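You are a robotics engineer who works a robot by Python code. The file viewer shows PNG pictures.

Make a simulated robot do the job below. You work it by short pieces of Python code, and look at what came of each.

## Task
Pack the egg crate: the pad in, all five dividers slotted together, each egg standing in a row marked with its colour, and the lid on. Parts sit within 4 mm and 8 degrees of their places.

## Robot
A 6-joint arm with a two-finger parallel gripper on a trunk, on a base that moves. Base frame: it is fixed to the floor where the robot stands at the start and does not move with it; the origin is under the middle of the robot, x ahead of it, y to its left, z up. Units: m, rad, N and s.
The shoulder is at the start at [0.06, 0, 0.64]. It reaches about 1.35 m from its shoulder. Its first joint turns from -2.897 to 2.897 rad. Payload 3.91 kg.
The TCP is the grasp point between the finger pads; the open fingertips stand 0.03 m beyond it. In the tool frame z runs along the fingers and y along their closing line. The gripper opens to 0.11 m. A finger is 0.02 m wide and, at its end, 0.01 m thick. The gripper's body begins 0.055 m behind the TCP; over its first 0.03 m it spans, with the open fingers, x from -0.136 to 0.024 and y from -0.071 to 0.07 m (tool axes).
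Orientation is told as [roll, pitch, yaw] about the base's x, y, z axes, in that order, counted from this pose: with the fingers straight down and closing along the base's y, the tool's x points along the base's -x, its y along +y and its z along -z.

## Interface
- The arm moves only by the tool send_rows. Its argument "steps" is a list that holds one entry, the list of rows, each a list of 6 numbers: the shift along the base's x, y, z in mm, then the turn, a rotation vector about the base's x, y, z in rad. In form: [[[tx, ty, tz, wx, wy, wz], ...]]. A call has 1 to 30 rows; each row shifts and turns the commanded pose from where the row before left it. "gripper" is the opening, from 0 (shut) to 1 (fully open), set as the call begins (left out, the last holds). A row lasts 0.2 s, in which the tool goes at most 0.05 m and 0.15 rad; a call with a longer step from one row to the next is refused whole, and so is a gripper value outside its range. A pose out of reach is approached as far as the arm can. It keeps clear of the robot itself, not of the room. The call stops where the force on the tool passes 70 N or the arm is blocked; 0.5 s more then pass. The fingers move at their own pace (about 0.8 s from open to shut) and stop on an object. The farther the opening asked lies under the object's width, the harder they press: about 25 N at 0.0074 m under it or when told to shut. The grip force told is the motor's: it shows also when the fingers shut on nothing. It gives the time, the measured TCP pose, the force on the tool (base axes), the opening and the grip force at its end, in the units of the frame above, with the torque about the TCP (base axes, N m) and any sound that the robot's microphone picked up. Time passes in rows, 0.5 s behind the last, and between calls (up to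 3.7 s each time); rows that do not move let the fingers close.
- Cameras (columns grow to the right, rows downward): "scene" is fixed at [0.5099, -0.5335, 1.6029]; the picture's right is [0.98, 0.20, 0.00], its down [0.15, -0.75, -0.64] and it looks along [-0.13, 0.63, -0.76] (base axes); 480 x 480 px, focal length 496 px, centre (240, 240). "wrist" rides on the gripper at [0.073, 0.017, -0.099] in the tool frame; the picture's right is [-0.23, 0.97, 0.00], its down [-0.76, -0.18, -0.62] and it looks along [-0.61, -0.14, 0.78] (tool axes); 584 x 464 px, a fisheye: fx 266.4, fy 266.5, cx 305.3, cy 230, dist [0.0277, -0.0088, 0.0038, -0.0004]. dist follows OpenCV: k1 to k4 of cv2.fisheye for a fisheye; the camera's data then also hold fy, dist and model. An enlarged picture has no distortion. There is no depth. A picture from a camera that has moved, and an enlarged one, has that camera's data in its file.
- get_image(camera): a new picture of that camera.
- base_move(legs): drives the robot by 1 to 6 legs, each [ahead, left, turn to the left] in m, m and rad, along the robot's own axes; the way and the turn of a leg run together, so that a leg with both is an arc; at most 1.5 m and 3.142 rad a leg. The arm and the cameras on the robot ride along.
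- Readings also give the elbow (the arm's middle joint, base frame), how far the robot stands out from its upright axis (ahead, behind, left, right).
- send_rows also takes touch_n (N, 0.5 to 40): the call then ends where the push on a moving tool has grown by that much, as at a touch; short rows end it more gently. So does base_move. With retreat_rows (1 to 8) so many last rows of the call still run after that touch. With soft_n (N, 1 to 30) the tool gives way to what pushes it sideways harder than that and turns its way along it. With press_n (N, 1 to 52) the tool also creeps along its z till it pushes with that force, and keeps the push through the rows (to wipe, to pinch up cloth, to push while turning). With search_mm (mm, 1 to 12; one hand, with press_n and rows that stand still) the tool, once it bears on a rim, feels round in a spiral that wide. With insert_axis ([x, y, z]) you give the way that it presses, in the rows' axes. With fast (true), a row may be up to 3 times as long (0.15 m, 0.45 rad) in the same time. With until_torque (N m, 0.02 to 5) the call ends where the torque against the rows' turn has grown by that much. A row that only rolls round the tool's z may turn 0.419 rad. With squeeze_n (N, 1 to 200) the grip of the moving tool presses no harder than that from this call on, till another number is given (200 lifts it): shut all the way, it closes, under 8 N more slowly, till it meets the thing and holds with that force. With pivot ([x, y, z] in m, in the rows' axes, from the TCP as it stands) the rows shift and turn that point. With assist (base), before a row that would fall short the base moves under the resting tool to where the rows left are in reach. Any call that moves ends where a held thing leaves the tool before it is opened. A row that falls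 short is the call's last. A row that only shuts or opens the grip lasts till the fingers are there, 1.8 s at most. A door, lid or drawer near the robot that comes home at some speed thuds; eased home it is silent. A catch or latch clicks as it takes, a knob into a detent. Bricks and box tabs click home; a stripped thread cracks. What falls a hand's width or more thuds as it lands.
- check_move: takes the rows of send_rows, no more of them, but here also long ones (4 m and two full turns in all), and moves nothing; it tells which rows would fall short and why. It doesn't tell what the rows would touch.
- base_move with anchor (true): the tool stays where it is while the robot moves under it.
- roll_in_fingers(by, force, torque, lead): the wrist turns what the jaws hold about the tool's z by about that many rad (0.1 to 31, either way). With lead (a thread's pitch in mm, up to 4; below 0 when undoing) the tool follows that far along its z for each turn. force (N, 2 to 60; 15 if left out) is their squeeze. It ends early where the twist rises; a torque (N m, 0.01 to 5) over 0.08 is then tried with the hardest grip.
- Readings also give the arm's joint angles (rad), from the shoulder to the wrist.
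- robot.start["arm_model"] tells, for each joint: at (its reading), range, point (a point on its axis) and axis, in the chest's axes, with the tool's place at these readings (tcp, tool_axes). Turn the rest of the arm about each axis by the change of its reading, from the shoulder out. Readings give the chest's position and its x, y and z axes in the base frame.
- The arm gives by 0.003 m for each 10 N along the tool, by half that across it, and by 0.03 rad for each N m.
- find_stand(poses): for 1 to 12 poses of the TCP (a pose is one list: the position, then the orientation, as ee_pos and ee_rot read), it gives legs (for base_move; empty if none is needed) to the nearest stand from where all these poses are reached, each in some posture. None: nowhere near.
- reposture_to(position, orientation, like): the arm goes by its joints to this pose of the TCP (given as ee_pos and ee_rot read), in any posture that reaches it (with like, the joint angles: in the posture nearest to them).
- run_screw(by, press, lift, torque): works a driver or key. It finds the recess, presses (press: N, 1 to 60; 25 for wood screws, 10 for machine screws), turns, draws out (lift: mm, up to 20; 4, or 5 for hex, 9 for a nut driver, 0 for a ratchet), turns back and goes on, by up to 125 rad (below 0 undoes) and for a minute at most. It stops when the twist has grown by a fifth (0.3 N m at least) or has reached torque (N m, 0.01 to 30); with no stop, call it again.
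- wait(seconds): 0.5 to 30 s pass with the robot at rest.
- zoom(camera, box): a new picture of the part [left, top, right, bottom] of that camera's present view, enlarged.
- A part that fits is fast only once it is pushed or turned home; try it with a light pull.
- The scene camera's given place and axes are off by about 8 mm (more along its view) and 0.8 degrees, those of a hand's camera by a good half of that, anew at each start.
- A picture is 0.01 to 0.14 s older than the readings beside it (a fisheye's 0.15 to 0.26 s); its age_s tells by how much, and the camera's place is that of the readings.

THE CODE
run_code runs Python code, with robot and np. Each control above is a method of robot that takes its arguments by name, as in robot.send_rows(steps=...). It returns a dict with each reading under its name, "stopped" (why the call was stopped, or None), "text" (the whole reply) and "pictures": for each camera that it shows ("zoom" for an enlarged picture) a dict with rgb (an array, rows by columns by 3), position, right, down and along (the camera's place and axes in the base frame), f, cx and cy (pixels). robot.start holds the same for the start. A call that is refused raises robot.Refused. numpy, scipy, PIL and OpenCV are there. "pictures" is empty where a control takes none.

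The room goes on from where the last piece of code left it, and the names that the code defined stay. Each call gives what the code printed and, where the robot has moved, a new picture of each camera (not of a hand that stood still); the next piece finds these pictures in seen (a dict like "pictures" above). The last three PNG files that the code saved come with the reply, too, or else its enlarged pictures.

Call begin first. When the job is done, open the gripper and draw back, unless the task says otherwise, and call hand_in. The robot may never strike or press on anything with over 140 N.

Request:
begin()

```text
The code runs in /workdir/runs/start0.
t: 0.0
ee_pos: [0.3131, 0.4846, 1.0277]
ee_rot: [0.0, 0.001, 0.002]
contact_force: [0.1, 0.2, 0.1]
wrist_torque: [0.0, 0.02, 0.04]
grip_width: 0.1098
finger_force: 0.1
joint angles: [-1.091, -0.086, 0.0, 1.744, 0.0, 1.484, 1.089]
elbow: [0.0578, -0.0037, 1.2336]
robot x, y, heading: [-0.0027, 0.0018, -0.001]
stands out: [0.452, 0.305, 0.555, 0.305]
chest position: [0.0615, 0.0022, 0.6388]
chest axes: [[1.0, 0.0, -0.0017], [0.0, 1.0, -0.0015], [0.0017, 0.0015, 1.0]]
at 0 s; pictures: scene, wrist
```

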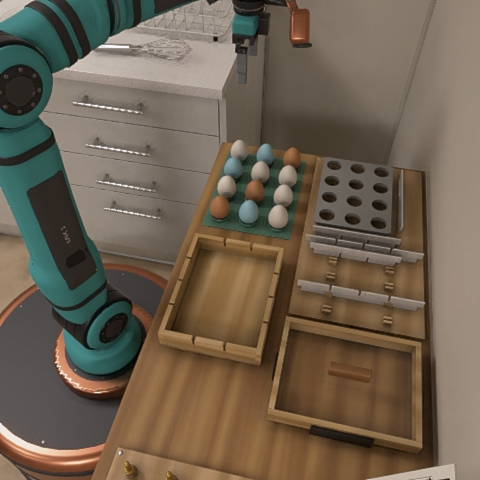

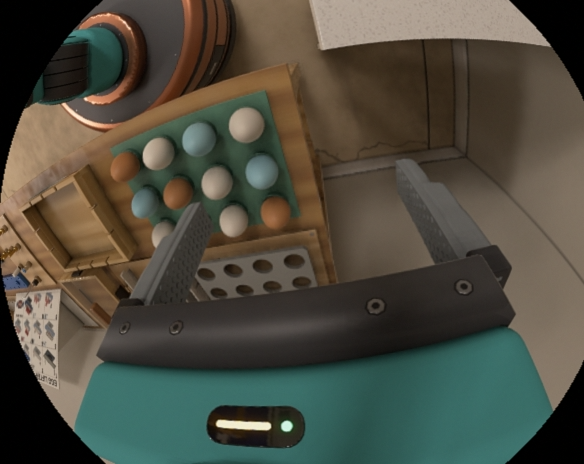

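```python
import json
from PIL import Image
print({k:(v if k!='pictures' else None) for k,v in robot.start.items()})
for k,p in robot.start['pictures'].items():
    print(k,{a:b for a,b in p.items() if a!='rgb'})
z=robot.zoom(camera='scene',box=[150,220,300,370])
z=robot.zoom(camera='scene',box=[290,140,440,290])
z=robot.zoom(camera='scene',box=[285,230,435,380])
```

```text
{'stopped': None, 'text': 't: 0.0\nee_pos: [0.3131, 0.4846, 1.0277]\nee_rot: [0.0, 0.001, 0.002]\ncontact_force: [0.1, 0.2, 0.1]\nwrist_torque: [0.0, 0.02, 0.04]\ngrip_width: 0.1098\nfinger_force: 0.1\njoint angles: [-1.091, -0.086, 0.0, 1.744, 0.0, 1.484, 1.089]\nelbow: [0.0578, -0.0037, 1.2336]\nrobot x, y, heading: [-0.0027, 0.0018, -0.001]\nstands out: [0.452, 0.305, 0.555, 0.305]\nchest position: [0.0615, 0.0022, 0.6388]\nchest axes: [[1.0, 0.0, -0.0017], [0.0, 1.0, -0.0015], [0.0017, 0.0015, 1.0]]', 't': 0.0, 'ee_pos': [0.3131, 0.4846, 1.0277], 'ee_rot': [0.0, 0.001, 0.002], 'contact_force': [0.1, 0.2, 0.1], 'wrist_torque': [0.0, 0.02, 0.04], 'grip_width': 0.1098, 'finger_force': 0.1, 'joint angles': [-1.091, -0.086, 0.0, 1.744, 0.0, 1.484, 1.089], 'elbow': [0.0578, -0.0037, 1.2336], 'robot x, y, heading': [-0.0027, 0.0018, -0.001], 'stands out': [0.452, 0.305, 0.555, 0.305], 'chest position': [0.0615, 0.0022, 0.6388], 'chest axes': [[1.0, 0.0, -0.0017], [0.0, 1.0, -0.0015], [0.0017, 0.0015, 1.0]], 'pictures': None, 'arm_model': {'at': [-1.09048, -0.0857, 0.0, 1.74323, -0.00017, 1.48301, 1.08856], 'range': [[-2.86234, 2.86234], [-1.46608, 2.05949], [0.0, 0.0], [0.03491, 2.56563], [-2.86234, 2.86234], [-2.00713, 2.00713], [-3.00197, 3.00197]], 'point': [[-0.0008, -0.0007, -0.1494], [-0.0011, -0.0009, 0.0006], [-0.0084, -0.0147, 0.1778], [-0.0043, -0.006, 0.5952], [0.0781, 0.1522, 0.6265], [0.2495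, 0.481, 0.5951], [0.2496, 0.4812, 0.5251]], 'axis': [[0.0017, 0.0015, -1.0], [-0.8868, 0.4621, -0.0008], [0.0, 0.0, 0.0], [-0.8868, 0.4621, -0.0008], [0.4605, 0.8836, -0.0844], [-0.8868, 0.4621, -0.0011], [0.0024, 0.0023, -1.0]], 'slides': [False, False, False, False, False, False, False], 'tcp': [0.25, 0.4815, 0.3901], 'tool_axes': [[-1.0, -0.002, -0.0024], [-0.002, 1.0, 0.0023], [0.0024, 0.0023, -1.0]]}}
scene {'position': array([ 0.5099, -0.5335,  1.6029]), 'right': array([0.9803, 0.1973, 0.    ]), 'down': array([ 0.1508, -0.7496, -0.6445]), 'along': array([-0.1271,  0.6318, -0.7646]), 'f': 496.2, 'cx': 240.0, 'cy': 240.0, 'age_s': 0.054}
wrist {'position': array([0.2393, 0.5008, 1.1253]), 'right': array([ 2.259e-01,  9.742e-01, -8.000e-04]), 'down': array([ 0.7625, -0.1762,  0.6226]), 'along': array([ 0.6063, -0.1413, -0.7826]), 'f': 266.4, 'cx': 305.3, 'cy': 230.0, 'fy': 266.5, 'dist': array([ 0.0277, -0.0088,  0.0038, -0.0004]), 'model': 'fisheye', 'age_s': 0.216}
at 0 s; pictures: 002_zoom.png, 003_zoom.png, 004_zoom.png
```

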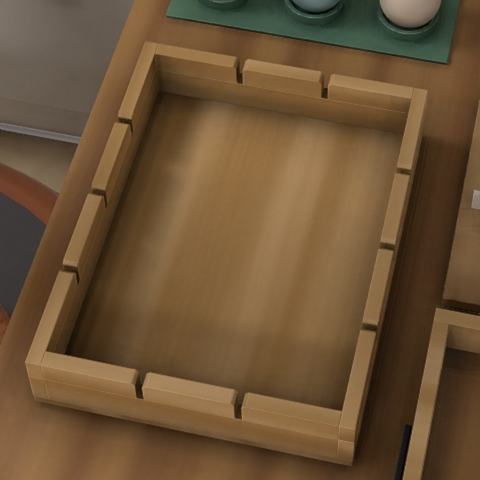

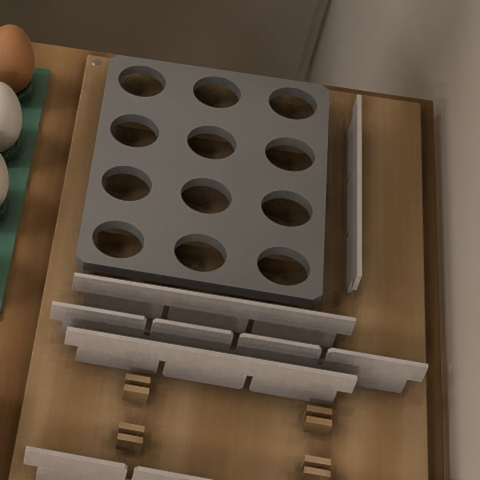

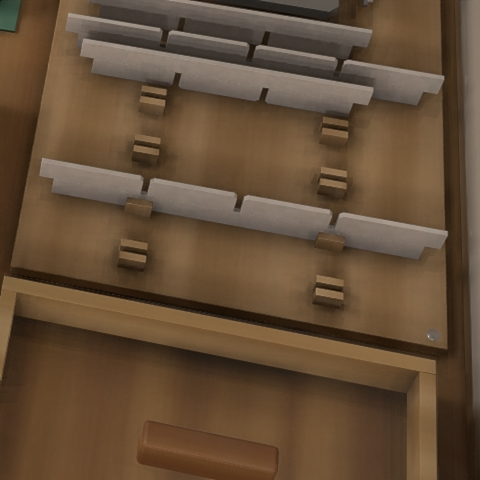

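```python
z=robot.zoom(camera='scene',box=[260,305,435,480])
z=robot.zoom(camera='scene',box=[190,125,310,245])
z=robot.zoom(camera='wrist',box=[0,200,200,400])
```

```text
at 0 s; pictures: 005_zoom.png, 006_zoom.png, 007_zoom.png
```

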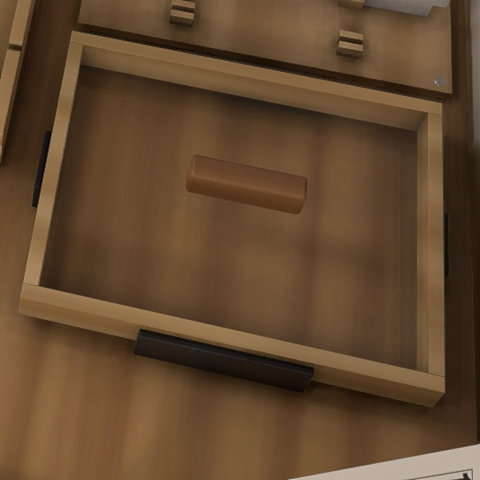

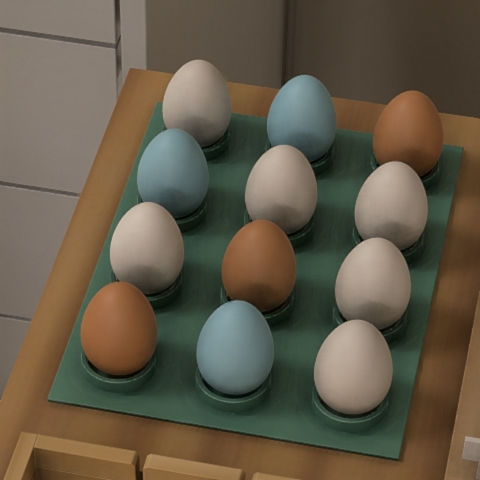

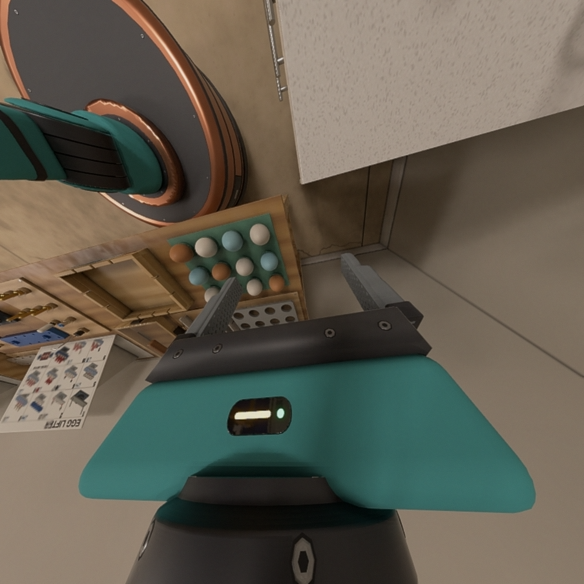

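```python
print({a:b for a,b in z['pictures']['zoom'].items() if a!='rgb'}, z['pictures']['zoom']['rgb'].shape)
z=robot.zoom(camera='scene',box=[200,0,340,140])
z=robot.zoom(camera='scene',box=[0,0,480,480])
z=robot.zoom(camera='wrist',box=[10,280,110,400])
print({a:b for a,b in z['pictures']['zoom'].items() if a!='rgb'}, z['pictures']['zoom']['rgb'].shape)
import os; print(os.listdir('.'))
```

```text
{'position': array([0.2393, 0.5008, 1.1253]), 'right': array([ 2.259e-01,  9.742e-01, -8.000e-04]), 'down': array([ 0.7625, -0.1762,  0.6226]), 'along': array([ 0.6063, -0.1413, -0.7826]), 'f': 136.2, 'cx': 291.8, 'cy': 291.8, 'age_s': 0.216} (584, 584, 3)
{'position': array([0.2393, 0.5008, 1.1253]), 'right': array([ 2.259e-01,  9.742e-01, -8.000e-04]), 'down': array([ 0.7625, -0.1762,  0.6226]), 'along': array([ 0.6063, -0.1413, -0.7826]), 'f': 305.0, 'cx': 653.9, 'cy': -70.2, 'age_s': 0.216} (584, 584, 3)
['now.json', '.link', '.new', '.mark', '.shown', 'printed.txt', 'pics']
at 0 s; pictures: 008_zoom.png, 009_zoom.png, 010_zoom.png
```

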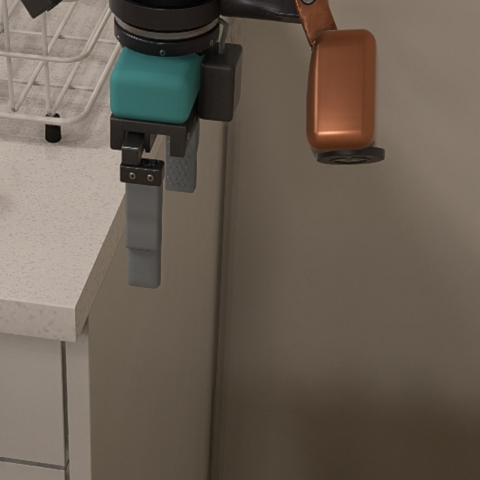

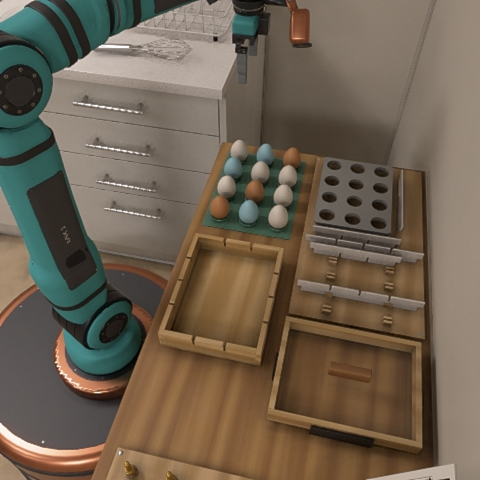

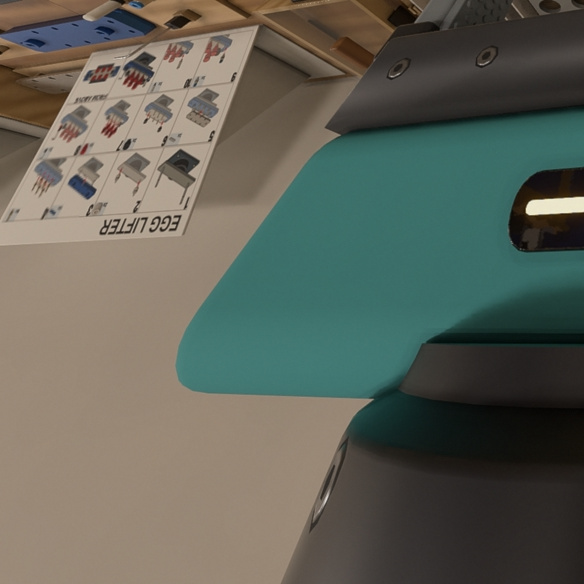

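```python
import cv2
from scipy.spatial.transform import Rotation as Rot
R0=np.diag([-1.,1,-1])
def Rof(rpy): return Rot.from_euler('xyz',rpy).as_matrix()@R0
def rpyof(R): return Rot.from_matrix(R@R0.T).as_euler('xyz')
def camR(p): return np.array([p['right'],p['down'],p['along']]).T
def ray(p,u,v):
    if p.get('model')=='fisheye':
        K=np.array([[p['f'],0,p['cx']],[0,p['fy'],p['cy']],[0,0,1]])
        x=(u-p['cx'])/p['f'];y=(v-p['cy'])/p['fy'];td=np.hypot(x,y);th=td
        k=p['dist']
        for i in range(20):
            th=td/(1+k[0]*th**2+k[1]*th**4+k[2]*th**6+k[3]*th**8)
        d=np.array([np.sin(th)*x/max(td,1e-9),np.sin(th)*y/max(td,1e-9),np.cos(th)])
    else:
        d=np.array([(u-p['cx'])/p['f'],(v-p['cy'])/p['f'],1.])
    d=camR(p)@d
    return np.array(p['position']),d/np.linalg.norm(d)
def proj(p,X):
    X=np.atleast_2d(X).astype(float)
    c=(X-np.array(p['position']))@camR(p)
    if p.get('model')=='fisheye':
        r=np.hypot(c[:,0],c[:,1]);th=np.arctan2(r,c[:,2]);k=p['dist']
        td=th*(1+k[0]*th**2+k[1]*th**4+k[2]*th**6+k[3]*th**8)
        return np.c_[p['cx']+p['f']*td*c[:,0]/np.maximum(r,1e-12),p['cy']+p['fy']*td*c[:,1]/np.maximum(r,1e-12)]
    return np.c_[p['cx']+p['f']*c[:,0]/c[:,2],p['cy']+p['f']*c[:,1]/c[:,2]]
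def onz(p,u,v,z):
    o,d=ray(p,u,v);return o+d*(z-o[2])/d[2]
def tri(obs):
    A=np.zeros((3,3));b=np.zeros(3);rs=[]
    for p,u,v in obs:
        o,d=ray(p,u,v);M=np.eye(3)-np.outer(d,d);A+=M;b+=M@o;rs.append((o,M))
    X=np.linalg.solve(A,b)
    return X,[round(float(np.linalg.norm(M@(X-o)))*1000,1) for o,M in rs]
np.set_printoptions(precision=4,suppress=True,linewidth=150)
S0=robot.start['pictures']['scene'];W0=robot.start['pictures']['wrist']
print('table corner',tri([(S0,222,142),(W0,296,64)]))
print('mat corner',tri([(S0,202,225),(W0,111,151)]))
print('egg',tri([(S0,239,151),(W0,246,125)]))
print('egg',tri([(S0,291,158),(W0,275,212)]))
print('egg',tri([(S0,219,207),(W0,125,165)]))
```

```text
table corner (array([0.2561, 0.4846, 0.7631]), [0.2, 0.2])
mat corner (array([0.2807, 0.1726, 0.7799]), [0.8, 0.8])
egg (array([0.3142, 0.4094, 0.8026]), [3.4, 3.4])
egg (array([0.4467, 0.4074, 0.804 ]), [1.3, 1.3])
egg (array([0.3092, 0.2098, 0.8053]), [3.4, 3.4])
at 0 s; pictures: none, as the robot has not moved
```

```python
st={'r':robot.start}
LOG=[]
def upd(r):
    st['r']=r; return r
def pos(): return np.array(st['r']['ee_pos'])
def rot(): return Rof(st['r']['ee_rot'])
def brief(r=None):
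    r=r or st['r']
    print('t',r['t'],'p',r['ee_pos'],'rot',r['ee_rot'],'F',r['contact_force'],'T',r['wrist_torque'],'w',r['grip_width'],'ff',r['finger_force'],'stop',r['stopped'])
    ex=[l for l in r['text'].split('\n') if not l.split(':')[0] in ('t','ee_pos','ee_rot','contact_force','wrist_torque','grip_width','finger_force','joint angles','elbow','robot x, y, heading','stands out','chest position','chest axes')]
    if ex: print('   ',ex)
def mkrows(dp,dw,step=0.03,rstep=0.1,n=None):
    if n is None: n=max(1,int(np.ceil(max(np.linalg.norm(dp)/step,np.linalg.norm(dw)/rstep))))
    return [[float(a) for a in list(dp*1000/n)+list(dw/n)] for i in range(n)]
def move(p=None,rpy=None,R=None,step=0.03,rstep=0.1,quiet=False,**kw):
    p=pos() if p is None else np.array(p,float)
    if rpy is not None: R=Rof(rpy)
    dw=np.zeros(3) if R is None else Rot.from_matrix(R@rot().T).as_rotvec()
    rows=mkrows(p-pos(),dw,step,rstep)
    while rows:
        r=upd(robot.send_rows(steps=[rows[:30]],**kw)); rows=rows[30:]
        if r['stopped']: break
    if not quiet: brief()
    return r
print(robot.check_move(steps=[[[0,-450,0,0,0,0]]])['text'])
r=move([0.31,0.03,1.03],[0,0,0])
print(r['text'], r['pictures'].keys())
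```

```text
every row is in reach
t 3.8 p [0.3112, 0.0266, 1.0297] rot [0.002, 0.001, 0.002] F [-0.3, 0.4, -0.3] T [-0.02, 0.06, 0.02] w 0.1098 ff 0.0 stop None
    ["joints allow a turn about the tool's z of: [2.793, -2.967]"]
t: 3.8
ee_pos: [0.3112, 0.0266, 1.0297]
ee_rot: [0.002, 0.001, 0.002]
contact_force: [-0.3, 0.4, -0.3]
wrist_torque: [-0.02, 0.06, 0.02]
grip_width: 0.1098
finger_force: 0.0
joint angles: [-0.103, -0.59, 0.0, 2.103, 0.002, 1.628, 0.101]
elbow: [-0.2348, -0.0295, 1.1579]
joints allow a turn about the tool's z of: [2.793, -2.967]
robot x, y, heading: [-0.0027, 0.0018, -0.001]
stands out: [0.449, 0.313, 0.305, 0.305]
chest position: [0.0612, 0.0003, 0.6387]
chest axes: [[1.0, 0.0001, -0.0003], [-0.0001, 1.0, 0.0001], [0.0003, -0.0001, 1.0]] dict_keys([])
at 4 s; pictures: scene, wrist
```

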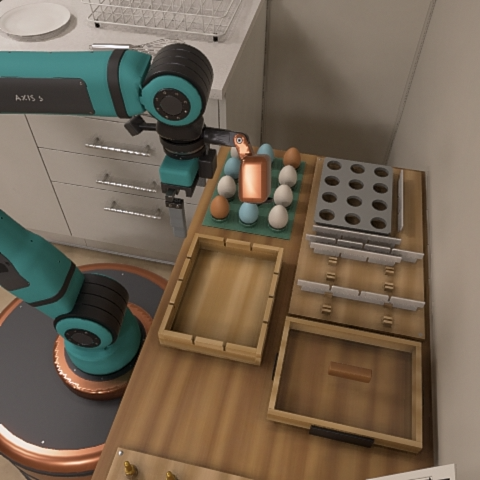

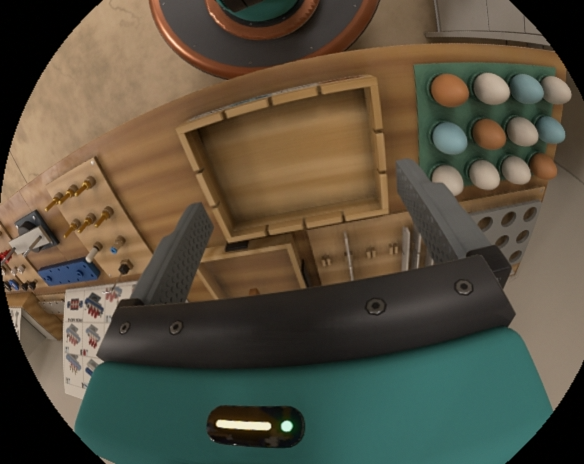

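```python
V={}
V['c1']=seen['wrist']
z=robot.zoom(camera='wrist',box=[165,55,405,255]); V['c1z']=z['pictures']['zoom']
r=move([0.2,0.03,0.97],[0,0,0])
z=robot.zoom(camera='wrist',box=[165,70,405,310]); V['c2z']=z['pictures']['zoom']
```

```text
t 5.6 p [0.1983, 0.0328, 0.9714] rot [0.0, 0.0, 0.002] F [0.2, -0.7, -1.3] T [0.02, -0.04, 0.01] w 0.1098 ff 0.0 stop None
    ["joints allow a turn about the tool's z of: [2.793, -3.142]"]
at 6 s; pictures: scene, wrist, 014_zoom.png, 016_zoom.png
```

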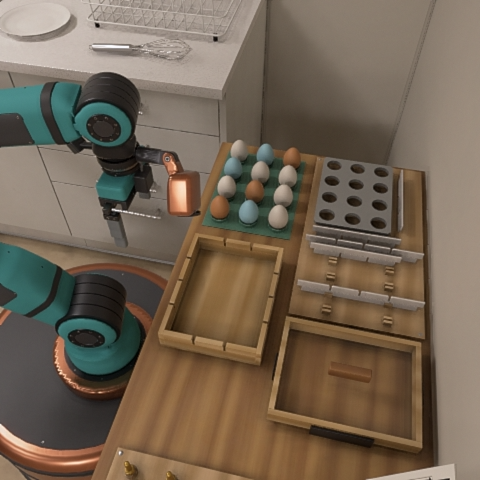

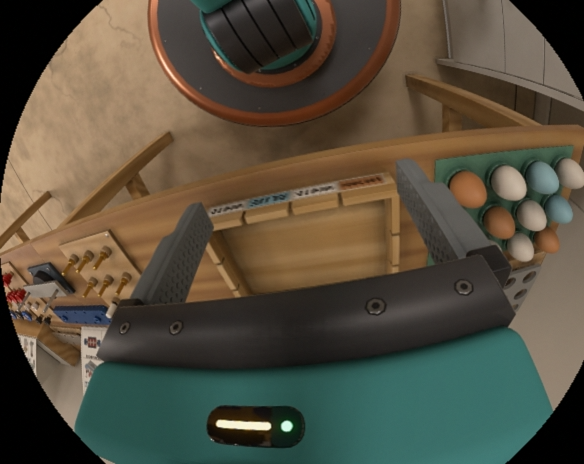

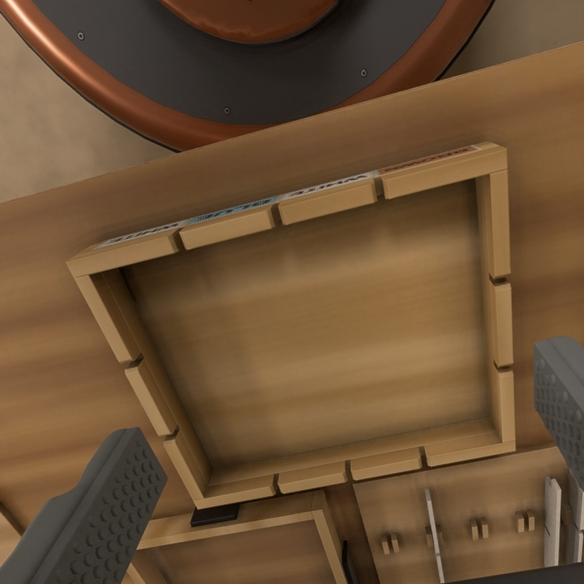

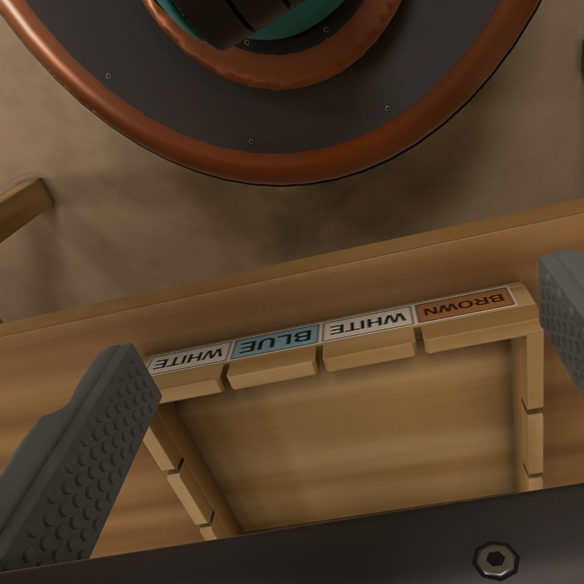

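```python
def snap(name,box=None,cam='wrist'):
    if box is None: r=robot.get_image(camera=cam); p=r['pictures'][cam]
    else: r=robot.zoom(camera=cam,box=[int(b) for b in box]); p=r['pictures']['zoom']
    p=dict(p); p['ee']=pos(); p['R']=rot(); p['cam']=cam
    V[name]=p; return p
def boxfor(X,margin=8,cam='wrist'):
    p=robot.get_image(camera=cam)['pictures'][cam]
    uv=proj(p,X); lo=uv.min(0)-margin; hi=uv.max(0)+margin
    H,W=p['rgb'].shape[:2]
    return [max(0,lo[0]),max(0,lo[1]),min(W,hi[0]),min(H,hi[1])]
def save(name,img):
    Image.fromarray(np.ascontiguousarray(img)).save(name+'.png')
def ortho(p,x0,x1,y0,y1,z,res=0.0005,grid=0.02):
    # image: right = -y, up = +x (as the robot sees it)
    xs=np.arange(x1,x0,-res); ys=np.arange(y1,y0,-res)
    Y,X=np.meshgrid(ys,xs)
    uv=proj(p,np.c_[X.ravel(),Y.ravel(),np.full(X.size,z)]).astype(np.float32)
    im=cv2.remap(p['rgb'],uv[:,0].reshape(X.shape)-0.5,uv[:,1].reshape(X.shape)-0.5,cv2.INTER_CUBIC)
    im=np.ascontiguousarray(im)
    if grid:
        for x in np.arange(np.ceil(x0/grid)*grid,x1,grid):
            v=int(round((x1-x)/res)); cv2.line(im,(0,v),(8,v),(255,255,0),1); cv2.putText(im,'%d'%round(x*1000),(10,v+4),0,0.35,(255,255,0),1)
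        for y in np.arange(np.ceil(y0/grid)*grid,y1,grid):
            u=int(round((y1-y)/res)); cv2.line(im,(u,0),(u,8),(255,255,0),1); cv2.putText(im,'%d'%round(y*1000),(u-10,20),0,0.35,(255,255,0),1)
        for x in np.arange(np.ceil(x0/grid)*grid,x1,grid):
            for y in np.arange(np.ceil(y0/grid)*grid,y1,grid):
                im[min(im.shape[0]-1,int(round((x1-x)/res))),min(im.shape[1]-1,int(round((y1-y)/res)))]=(0,255,255)
    return im
for u,v in [(67,263),(507,147),(514,443),(196,500)]: print(onz(V['c1z'],u,v,0.80))
print(tri([(V['c1z'],67,263),(S0,150+26*150/480,220+360*150/480)]))
print(tri([(V['c1z'],507,147),(S0,150+145*150/480,220+42*150/480)]))
print(tri([(V['c1z'],514,443),(S0,150+427*150/480,220+89*150/480)]))
print(tri([(V['c1z'],196,500),(S0,150+356*150/480,220+428*150/480)]))
```

```text
[ 0.286  -0.1452  0.8   ]
[0.286  0.1183 0.8   ]
[0.4818 0.1161 0.8   ]
[ 0.4801 -0.1456  0.8   ]
(array([ 0.2816, -0.1302,  0.8267]), [0.5, 0.5])
(array([0.2838, 0.1143, 0.8184]), [0.5, 0.5])
(array([0.4701, 0.1128, 0.8164]), [0.6, 0.6])
(array([ 0.4656, -0.133 ,  0.8211]), [1.2, 1.2])
at 6 s; pictures: none, as the robot has not moved
```

```python
crate0=np.array([[0.282,-0.132,0.82],[0.284,0.114,0.82],[0.47,0.113,0.82],[0.468,-0.133,0.82]])
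for nm,p,yaw in [('ca',[0.41,-0.01,0.98],0),('cb',[0.376,0.04,1.0],np.pi/2),('cc',[0.376,-0.06,1.0],-np.pi/2)]:
    move(p,[0,0,yaw]); robot.wait(seconds=0.5); 
    s=snap(nm,boxfor(crate0)); print(s['f'],s['cx'],s['cy'])
```

```text
t 8.6 p [0.4105, -0.0134, 0.9787] rot [0.0, 0.001, 0.0] F [0.9, 0.8, 0.3] T [0.02, 0.02, -0.04] w 0.1098 ff 0.0 stop None
    ["joints allow a turn about the tool's z of: [2.967, -2.967]"]
346.5 325.5 541.8
t 12.8 p [0.3765, 0.0422, 0.9996] rot [0.001, -0.004, 1.566] F [-0.4, -0.1, 0.5] T [0.01, -0.02, 0.0] w 0.1098 ff 0.0 stop None
    ["joints allow a turn about the tool's z of: [4.363, -1.571]"]
440.1 355.2 602.2
t 20.8 p [0.3772, -0.0618, 0.9972] rot [-0.001, 0.004, -1.573] F [0.1, 0.3, -0.5] T [0.01, -0.02, 0.03] w 0.1098 ff 0.1 stop None
    ["joints allow a turn about the tool's z of: [1.571, -4.363]"]
440.1 355.2 600.6
at 21 s; pictures: scene, wrist, 021_zoom.png, 025_zoom.png, 030_zoom.png
```

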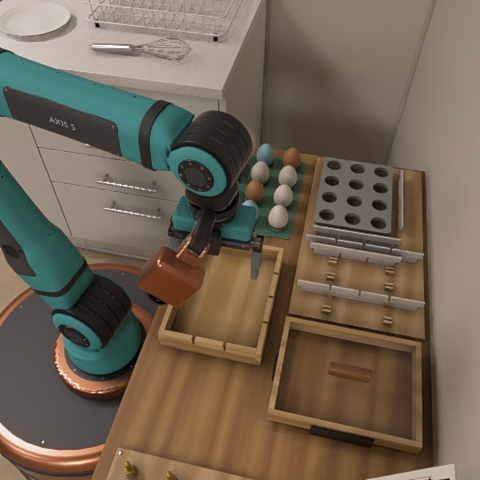

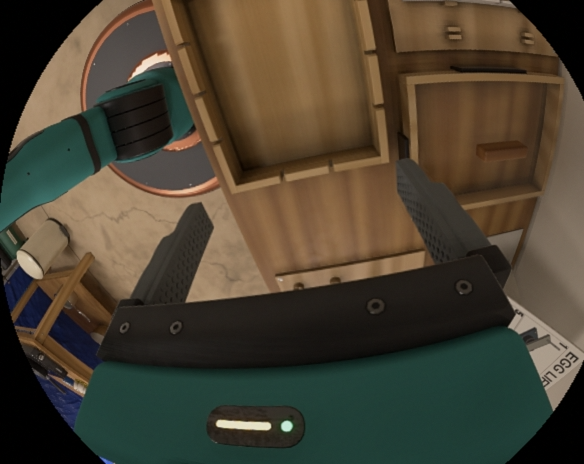

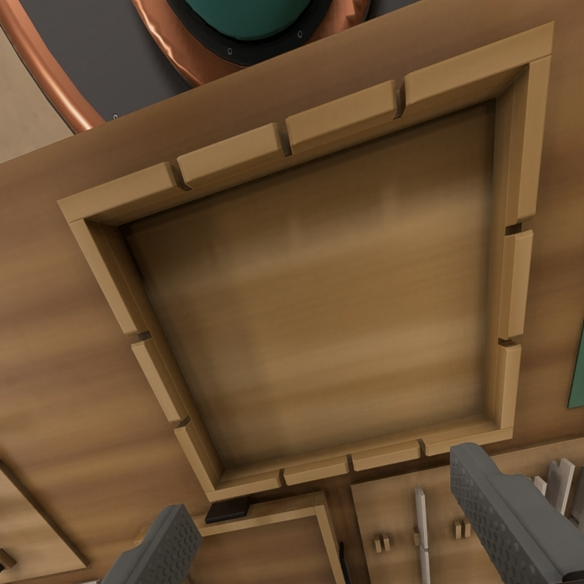

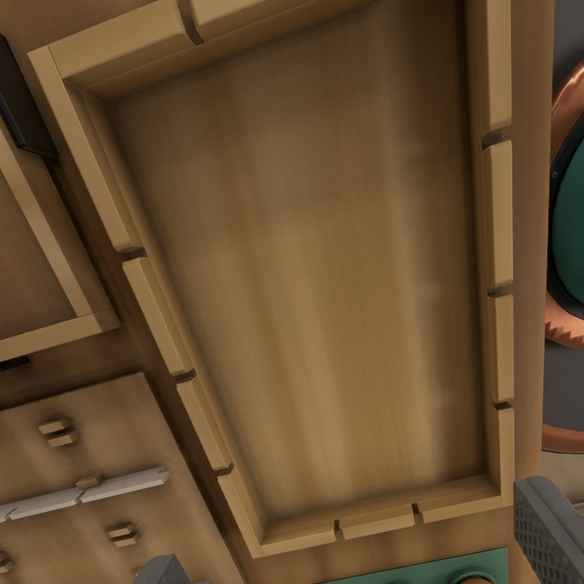

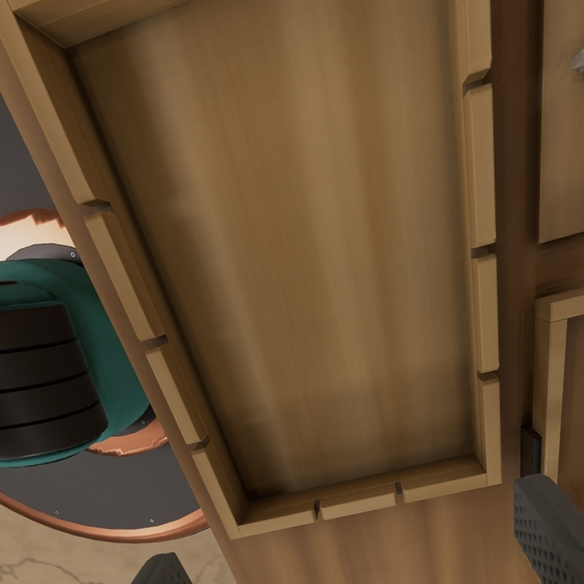

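```python
for nm,p,yaw in [('cd',[0.39,0.0,1.04],-np.pi/2),('ce',[0.36,0.0,1.04],0.7)]:
    move(p,[0,0,yaw]); upd(robot.wait(seconds=0.5)); brief()
    s=snap(nm,boxfor(crate0))
def montage(items,half=16,sc=5,cols=6):
    tiles=[]
    for lab,p,(u,v) in items:
        u0=int(round(u))-half;v0=int(round(v))-half
        im=cv2.copyMakeBorder(p['rgb'],300,300,300,300,0)[v0+300:v0+300+2*half,u0+300:u0+300+2*half]
        if im.shape[:2]!=(2*half,2*half): im=np.zeros((2*half,2*half,3),np.uint8)
        im=cv2.resize(im,None,fx=sc,fy=sc,interpolation=cv2.INTER_CUBIC).astype(float)
        lo,hi=np.percentile(im,1),np.percentile(im,99.5); im=np.clip((im-lo)/(hi-lo+1)*255,0,255).astype(np.uint8)
        cv2.drawMarker(im,(int((u-u0)*sc),int((v-v0)*sc)),(0,255,255),cv2.MARKER_CROSS,7,1)
        cv2.putText(im,lab,(2,11),0,0.4,(0,255,0),1)
        im[0]=255;im[:,0]=255
        tiles.append(im)
    while len(tiles)%cols: tiles.append(np.zeros_like(tiles[0]))
    return np.vstack([np.hstack(tiles[i:i+cols]) for i in range(0,len(tiles),cols)])
```

```text
t 22.4 p [0.39, 0.0012, 1.0403] rot [0.0, -0.003, -1.573] F [0.7, 0.5, 0.0] T [0.0, -0.02, 0.04] w 0.1098 ff 0.0 stop None
    ["joints allow a turn about the tool's z of: [1.396, -4.538]"]
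t 22.9 p [0.39, 0.001, 1.0402] rot [-0.002, 0.0, -1.573] F [-0.2, -0.2, 0.0] T [0.02, 0.01, -0.01] w 0.1098 ff 0.1 stop None
    ['mean force: [0.29, 0.05, -0.02]']
t 28.0 p [0.3576, 0.0017, 1.0419] rot [-0.002, 0.003, 0.705] F [0.4, 0.0, -0.2] T [0.02, 0.02, -0.04] w 0.1098 ff 0.0 stop None
    ["joints allow a turn about the tool's z of: [3.665, -2.269]"]
t 28.5 p [0.3577, 0.0017, 1.0419] rot [0.001, 0.002, 0.702] F [0.6, 0.1, -0.1] T [0.0, 0.01, 0.03] w 0.1098 ff 0.1 stop None
    ['mean force: [-0.02, 0.0, -0.03]']
at 28 s; pictures: scene, wrist, 035_zoom.png, 039_zoom.png
```

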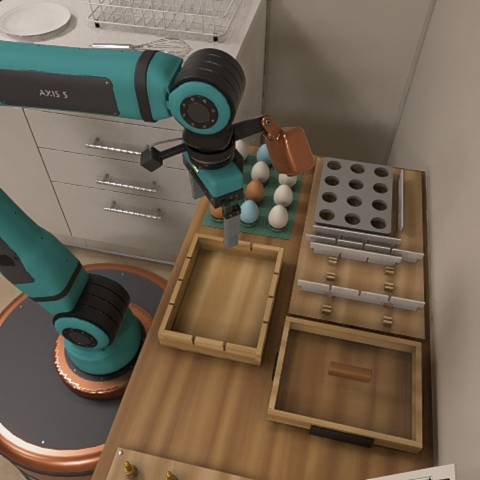

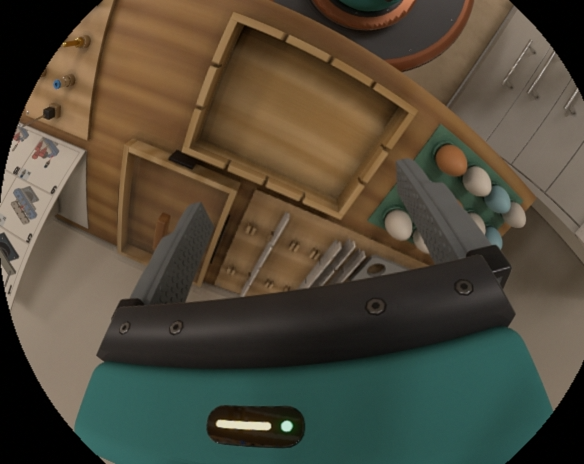

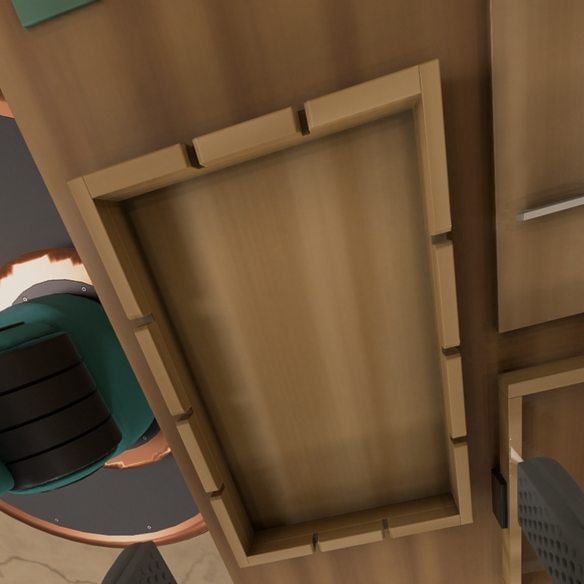

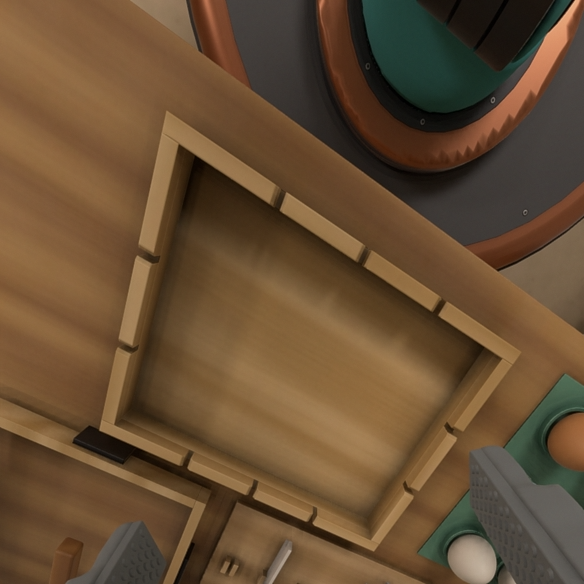

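```python
PK={'c1z':{'A':(67,263),'B':(507,147),'C':(514,443),'D':(196,500)},
'ca':{'A':(57,201),'B':(554,22),'C':(513,430),'D':(212,502)},
'cb':{'D':(28,52),'C':(253,558),'B':(513,506)},
'cc':{'A':(231,539),'D':(501,483)},
'cd':{'B':(68,182),'C':(438,60),'D':(472,521),'A':(240,567)},
'ce':{'A':(166,111),'B':(521,355),'C':(375,550),'D':(101,428)}}
save('m',montage([(k+c,V[k],uv) for k in PK for c,uv in PK[k].items()]))
for c in 'ABCD': print(c,tri([(V[k],*PK[k][c]) for k in PK if c in PK[k]]))
```

```text
A (array([ 0.2807, -0.1164,  0.8435]), [3.7, 2.4, 3.4, 5.2, 4.3])
B (array([0.2842, 0.1142, 0.837 ]), [5.6, 3.5, 6.7, 5.9, 2.7])
C (array([0.4615, 0.1133, 0.8347]), [6.2, 4.6, 7.6, 5.0, 3.9])
D (array([ 0.4588, -0.1202,  0.8367]), [7.2, 2.5, 6.7, 3.5, 4.4, 3.4])
at 28 s; pictures: m.png
```

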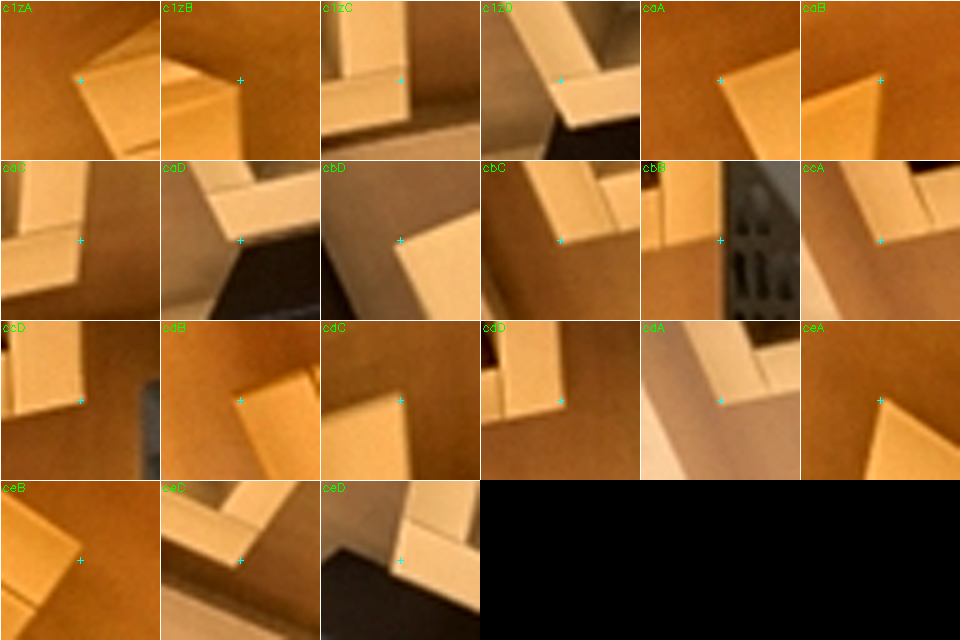

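```python
dd={'c1zA':(-1.4,-.6),'c1zB':(-.4,1.6),'c1zC':(2,8),'c1zD':(1.4,9.6),'caA':(0,0),'caB':(.4,-1.4),'caC':(-.6,8.4),'caD':(-2.2,.6),'cbD':(-1.2,1.4),'cbC':(0,.4),'ccA':(0,.6),'ccD':(.8,.4),'cdB':(-1.2,.2),'cdC':(1,-1.4),'cdD':(1,1.6),'cdA':(0,1.2),'ceA':(.4,-.6),'ceB':(.4,-2.8),'ceC':(-.8,1.8),'ceD':(-2,2.4)}
OBS=[(k,'cr'+c,np.array(PK[k][c])+dd[k+c]) for k in PK for c in PK[k] if k+c in dd]
from scipy.optimize import least_squares
def corr(p,d):
    q=dict(p);C=camR(p)
    q['position']=np.array(p['position'])+C@d[:3]
    C2=C@Rot.from_rotvec(d[3:6]).as_matrix()
    q['right'],q['down'],q['along']=C2.T
    return q
def BA(OBS,verbose=True,pn=0.0006,rn=0.0018):
    vs=sorted({o[0] for o in OBS}); ps=sorted({o[1] for o in OBS})
    X0=[tri([(V[k],*uv) for k,n,uv in OBS if n==m])[0] for m in ps]
    x0=np.r_[np.zeros(6+6*len(vs)),np.ravel(X0)]
    def f(x):
        d=x[:6];dv=x[6:6+6*len(vs)].reshape(-1,6);X=x[6+6*len(vs):].reshape(-1,3)
        cs={k:corr(V[k],d+dv[i]) for i,k in enumerate(vs)}
        r=[(proj(cs[k],X[ps.index(n)])[0]-uv)/0.6 for k,n,uv in OBS]
        return np.r_[np.ravel(r),d[:3]/0.004,d[3:]/0.007,(dv[:,:3]/pn).ravel(),(dv[:,3:]/rn).ravel()]
    s=least_squares(f,x0,x_scale=0.001)
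    cov=np.linalg.inv(s.jac.T@s.jac);sd=np.sqrt(np.diag(cov))
    X=s.x[6+6*len(vs):].reshape(-1,3)
    if verbose:
        print('cost',2*s.cost,'n',len(OBS)*2-3*len(ps));print('d',s.x[:6],'sd',sd[:6])
        for i,n in enumerate(ps): print(n,X[i],sd[6+6*len(vs):].reshape(-1,3)[i])
        print(dict(zip(vs,np.round(s.x[6:6+6*len(vs)].reshape(-1,6)*1000,1).tolist())))
    return s.x[:6],dict(zip(ps,X)),dict(zip(vs,s.x[6:6+6*len(vs)].reshape(-1,6)))
D,PT,DV=BA(OBS)
```

```text
cost 17.166904258381617 n 28
d [ 0.0038  0.0005  0.0003  0.008   0.008  -0.0028] sd [0.0009 0.0026 0.0032 0.0029 0.0038 0.0046]
crA [ 0.2807 -0.1194  0.8315] [0.001  0.001  0.0045]
crB [0.2808 0.1185 0.831 ] [0.001  0.001  0.0045]
crC [0.4641 0.1188 0.8311] [0.001  0.0011 0.0045]
crD [ 0.4636 -0.1195  0.8321] [0.0011 0.0012 0.0047]
{'c1z': [0.8, -0.3, -0.3, 1.1, 2.0, 1.8], 'ca': [0.0, 0.1, 0.2, -0.3, -0.3, 0.5], 'cb': [-0.1, -0.2, -0.4, 1.0, -0.4, -0.2], 'cc': [0.0, 0.1, -0.2, -0.2, 0.1, -0.3], 'cd': [-0.3, 0.4, 0.1, -1.0, -0.3, -0.9], 'ce': [-0.4, -0.1, 0.6, -0.1, -0.6, -1.1]}
at 28 s; pictures: none, as the robot has not moved
```

```python
def snap(name,box=None,cam='wrist'):
    if box is None: r=robot.get_image(camera=cam); p=r['pictures'][cam]
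    else: r=robot.zoom(camera=cam,box=[int(b) for b in box]); p=r['pictures']['zoom']
    p=dict(p); p['ee']=pos(); p['R']=rot(); p['cam']=cam
    V[name]=p; return C(name)
def C(name):
    p=V[name]
    return corr(p,D) if p.get('cam','wrist')=='wrist' else p
for uv in [(425,170),(430,340),(437,465),(440,400),(383,165)]: print(uv,onz(S0,*uv,0.78))
move([0.55,0.31,1.03],[0,0,0])
s=snap('pa',boxfor([[0.50,0.19,0.8],[0.72,0.19,0.8],[0.5,0.45,0.8],[0.72,0.45,0.8]]))
move([0.55,0.08,1.03],[0,0,0])
s=snap('ra',boxfor([[0.48,-0.05,0.8],[0.76,-0.05,0.8],[0.48,0.22,0.8],[0.76,0.22,0.8]]))
```

```text
(425, 170) [0.7751 0.4573 0.78  ]
(430, 340) [ 0.7663 -0.0217  0.78  ]
(437, 465) [ 0.7672 -0.2452  0.78  ]
(440, 400) [ 0.7779 -0.1361  0.78  ]
(383, 165) [0.6735 0.4556 0.78  ]
t 32.3 p [0.5493, 0.31, 1.0316] rot [0.001, -0.003, 0.007] F [-0.1, 0.2, 0.4] T [-0.03, 0.02, -0.01] w 0.1098 ff 0.0 stop None
    ["joints allow a turn about the tool's z of: [2.443, -3.491]"]
t 35.0 p [0.5489, 0.0805, 1.0274] rot [0.001, -0.001, -0.002] F [1.0, 0.1, -0.5] T [-0.03, -0.03, 0.03] w 0.1098 ff 0.1 stop None
    ["joints allow a turn about the tool's z of: [2.793, -3.142]"]
at 35 s; pictures: scene, wrist, 043_zoom.png, 046_zoom.png
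```

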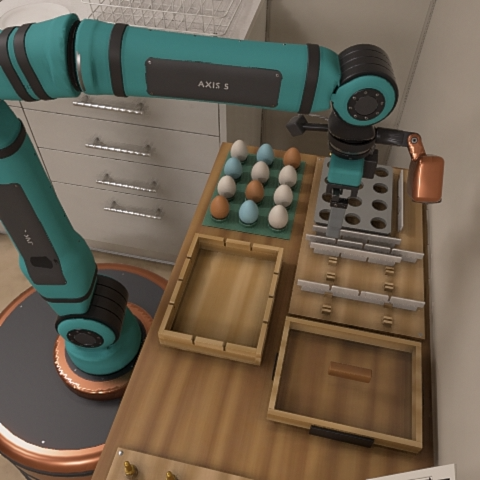

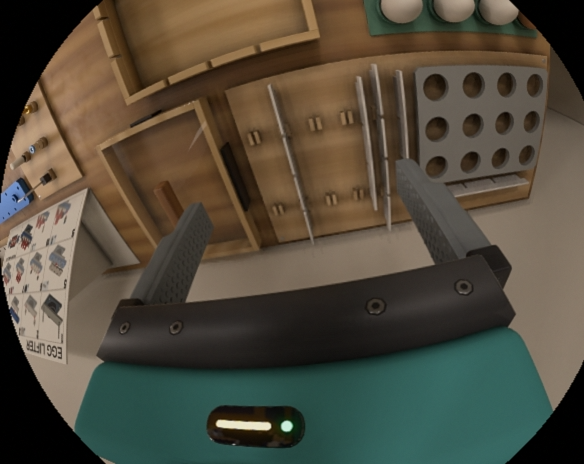

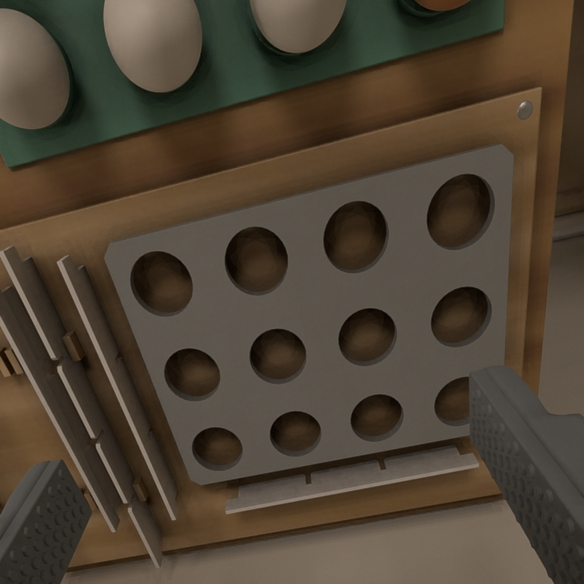

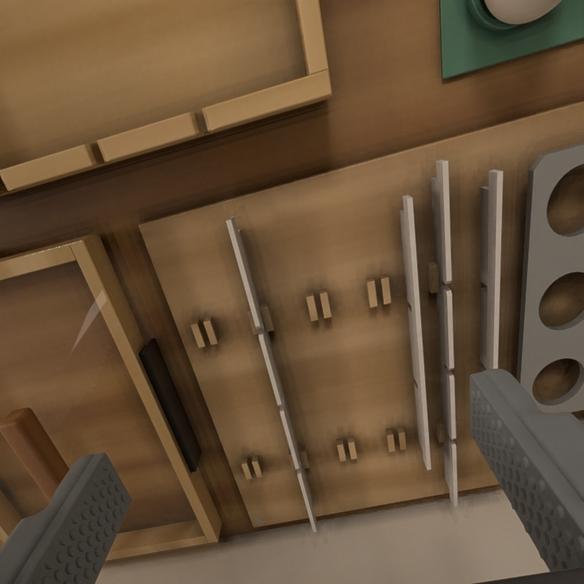

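```python
move([0.60,0.09,1.0],[0,0,np.pi/2])
s=snap('rb',boxfor([[0.50,0.0,0.8],[0.76,0.0,0.8],[0.5,0.22,0.8],[0.76,0.22,0.8]]))
move([0.60,0.33,1.0],[0,0,np.pi/2])
s=snap('pb',boxfor([[0.50,0.21,0.8],[0.72,0.21,0.8],[0.5,0.45,0.8],[0.72,0.45,0.8]]))
s=snap('rb2',boxfor([[0.50,0.14,0.8],[0.76,0.14,0.8],[0.5,0.3,0.8],[0.76,0.3,0.8]]))
```

```text
t 38.7 p [0.6047, 0.0906, 1.0018] rot [-0.002, 0.005, 1.565] F [-0.3, 0.2, 0.2] T [0.01, -0.01, 0.03] w 0.1098 ff 0.1 stop None
    ["joints allow a turn about the tool's z of: [4.363, -1.571]"]
t 41.5 p [0.5975, 0.3294, 1.0] rot [0.003, 0.004, 1.571] F [0.4, 0.3, -0.3] T [-0.01, 0.0, 0.0] w 0.1098 ff 0.1 stop None
    ["joints allow a turn about the tool's z of: [4.014, -1.92]"]
at 41 s; pictures: scene, wrist, 050_zoom.png, 053_zoom.png, 055_zoom.png
```

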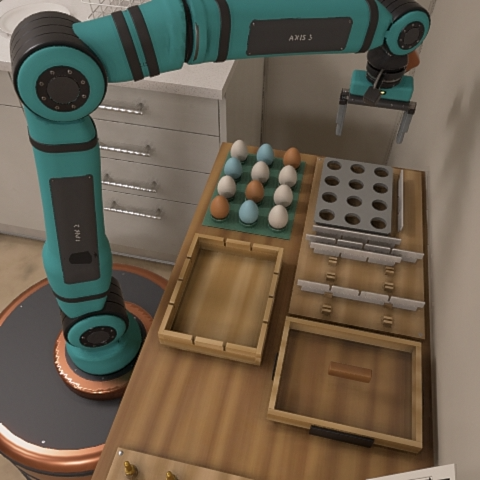

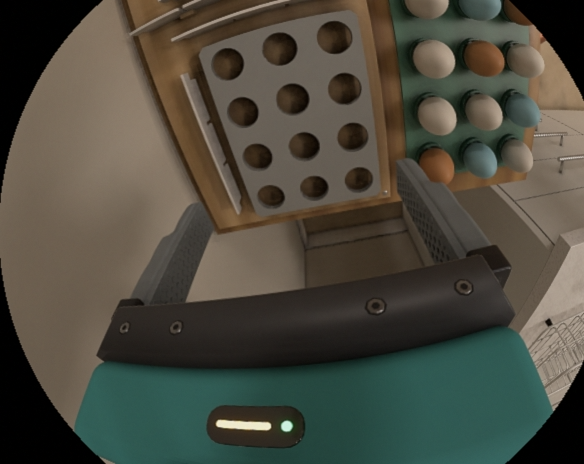

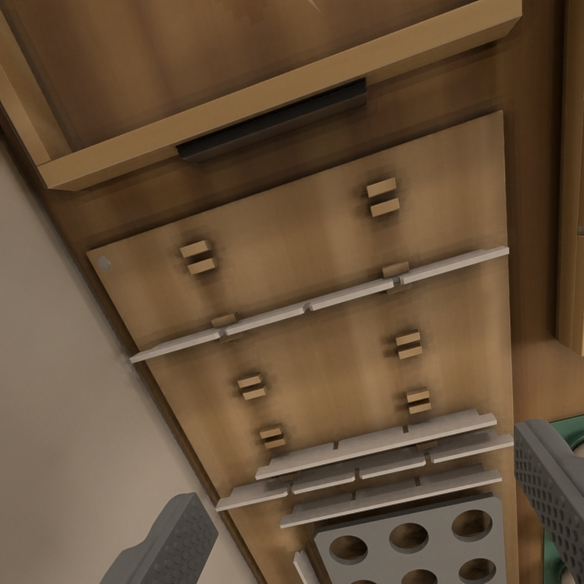

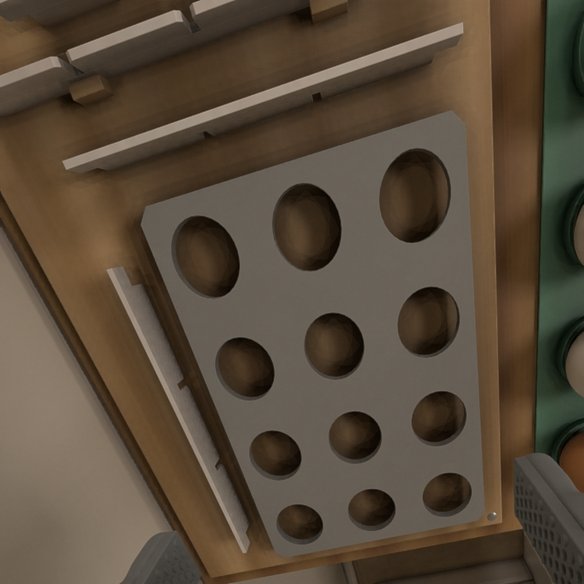

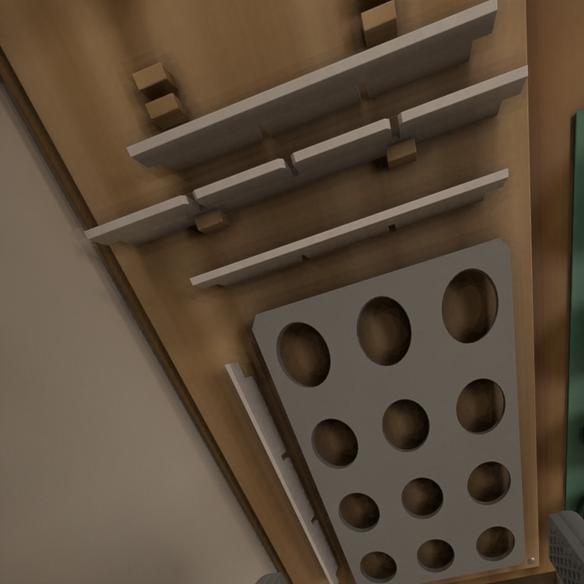

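```python
ha=[(162,283),(256,260),(356,236),(461,211),(192,374),(278,355),(367,337),(461,316),(217,448),(295,433),(377,417)]
hb=[(415,195),(429,321),(439,417),(447,495),(307,227),(334,345),(355,436),(371,509),(206,256),(245,368),(275,454)]
for a,b in zip(ha,hb): print(tri([(C('pa'),*a),(C('pb'),*b)]))
E={'S3a':[('pa',229,512),('pb',115,270),('rb2',232,365)],'S3b':[('pa',478,465),('pb',246,551)],
'S2a':[('pa',63,259),('pb',463,28),('rb2',508,173),('ra',496,171)],'S2b':[('pa',173,519),('pb',65,164),('rb2',192,281),('rb',281,525)],
'L2a':[('pa',6,249),('rb2',527,69),('ra',443,161),('rb',513,438)],'L2b':[('pa',160,568),('rb2',86,235),('ra',454,506),('rb',218,507)],
'S1a':[('rb2',496,5),('ra',408,197),('rb',496,420)],'S1b':[('rb2',128,151),('ra',428,470),('rb',257,475)],
'L1a':[('ra',230,219),('rb',508,250)],'L1b':[('ra',314,531),('rb',131,359)]}
for k,v in E.items(): print(k,tri([(C(n),u,w) for n,u,w in v]))
save('m',montage([(k+n,V[n],(u,w)) for k,v in E.items() for n,u,w in v]))
```

```text
(array([0.543 , 0.248 , 0.8066]), [0.8, 0.8])
(array([0.5428, 0.3041, 0.8073]), [0.7, 0.7])
(array([0.5429, 0.3605, 0.8063]), [0.9, 0.9])
(array([0.5431, 0.417 , 0.808 ]), [0.3, 0.3])
(array([0.5992, 0.2479, 0.8074]), [0.6, 0.6])
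(array([0.5995, 0.3042, 0.8058]), [0.7, 0.7])
(array([0.5994, 0.3599, 0.8078]), [0.8, 0.8])
(array([0.5999, 0.417 , 0.8061]), [0.5, 0.5])
(array([0.6553, 0.2477, 0.8071]), [0.7, 0.7])
(array([0.6554, 0.3039, 0.8076]), [0.5, 0.5])
(array([0.6563, 0.3606, 0.8058]), [0.7, 0.7])
S3a (array([0.6989, 0.2437, 0.8234]), [2.4, 1.1, 1.3])
S3b (array([0.6994, 0.4234, 0.8213]), [1.1, 1.1])
S2a (array([0.5174, 0.2017, 0.8171]), [1.6, 1.0, 0.9, 0.8])
S2b (array([0.6983, 0.2021, 0.8219]), [0.8, 1.0, 0.9, 2.5])
L2a (array([0.5057, 0.1726, 0.8141]), [2.0, 1.8, 2.8, 3.1])
L2b (array([0.7428, 0.174 , 0.8209]), [2.4, 1.8, 0.9, 3.0])
S1a (array([0.5177, 0.1532, 0.8173]), [1.4, 2.0, 2.1])
S1b (array([0.6994, 0.1537, 0.8217]), [1.6, 0.9, 2.3])
L1a (array([0.5056, 0.0541, 0.8107]), [1.9, 1.9])
L1b (array([0.7444, 0.0554, 0.8192]), [0.5, 0.5])
at 41 s; pictures: m.png
```

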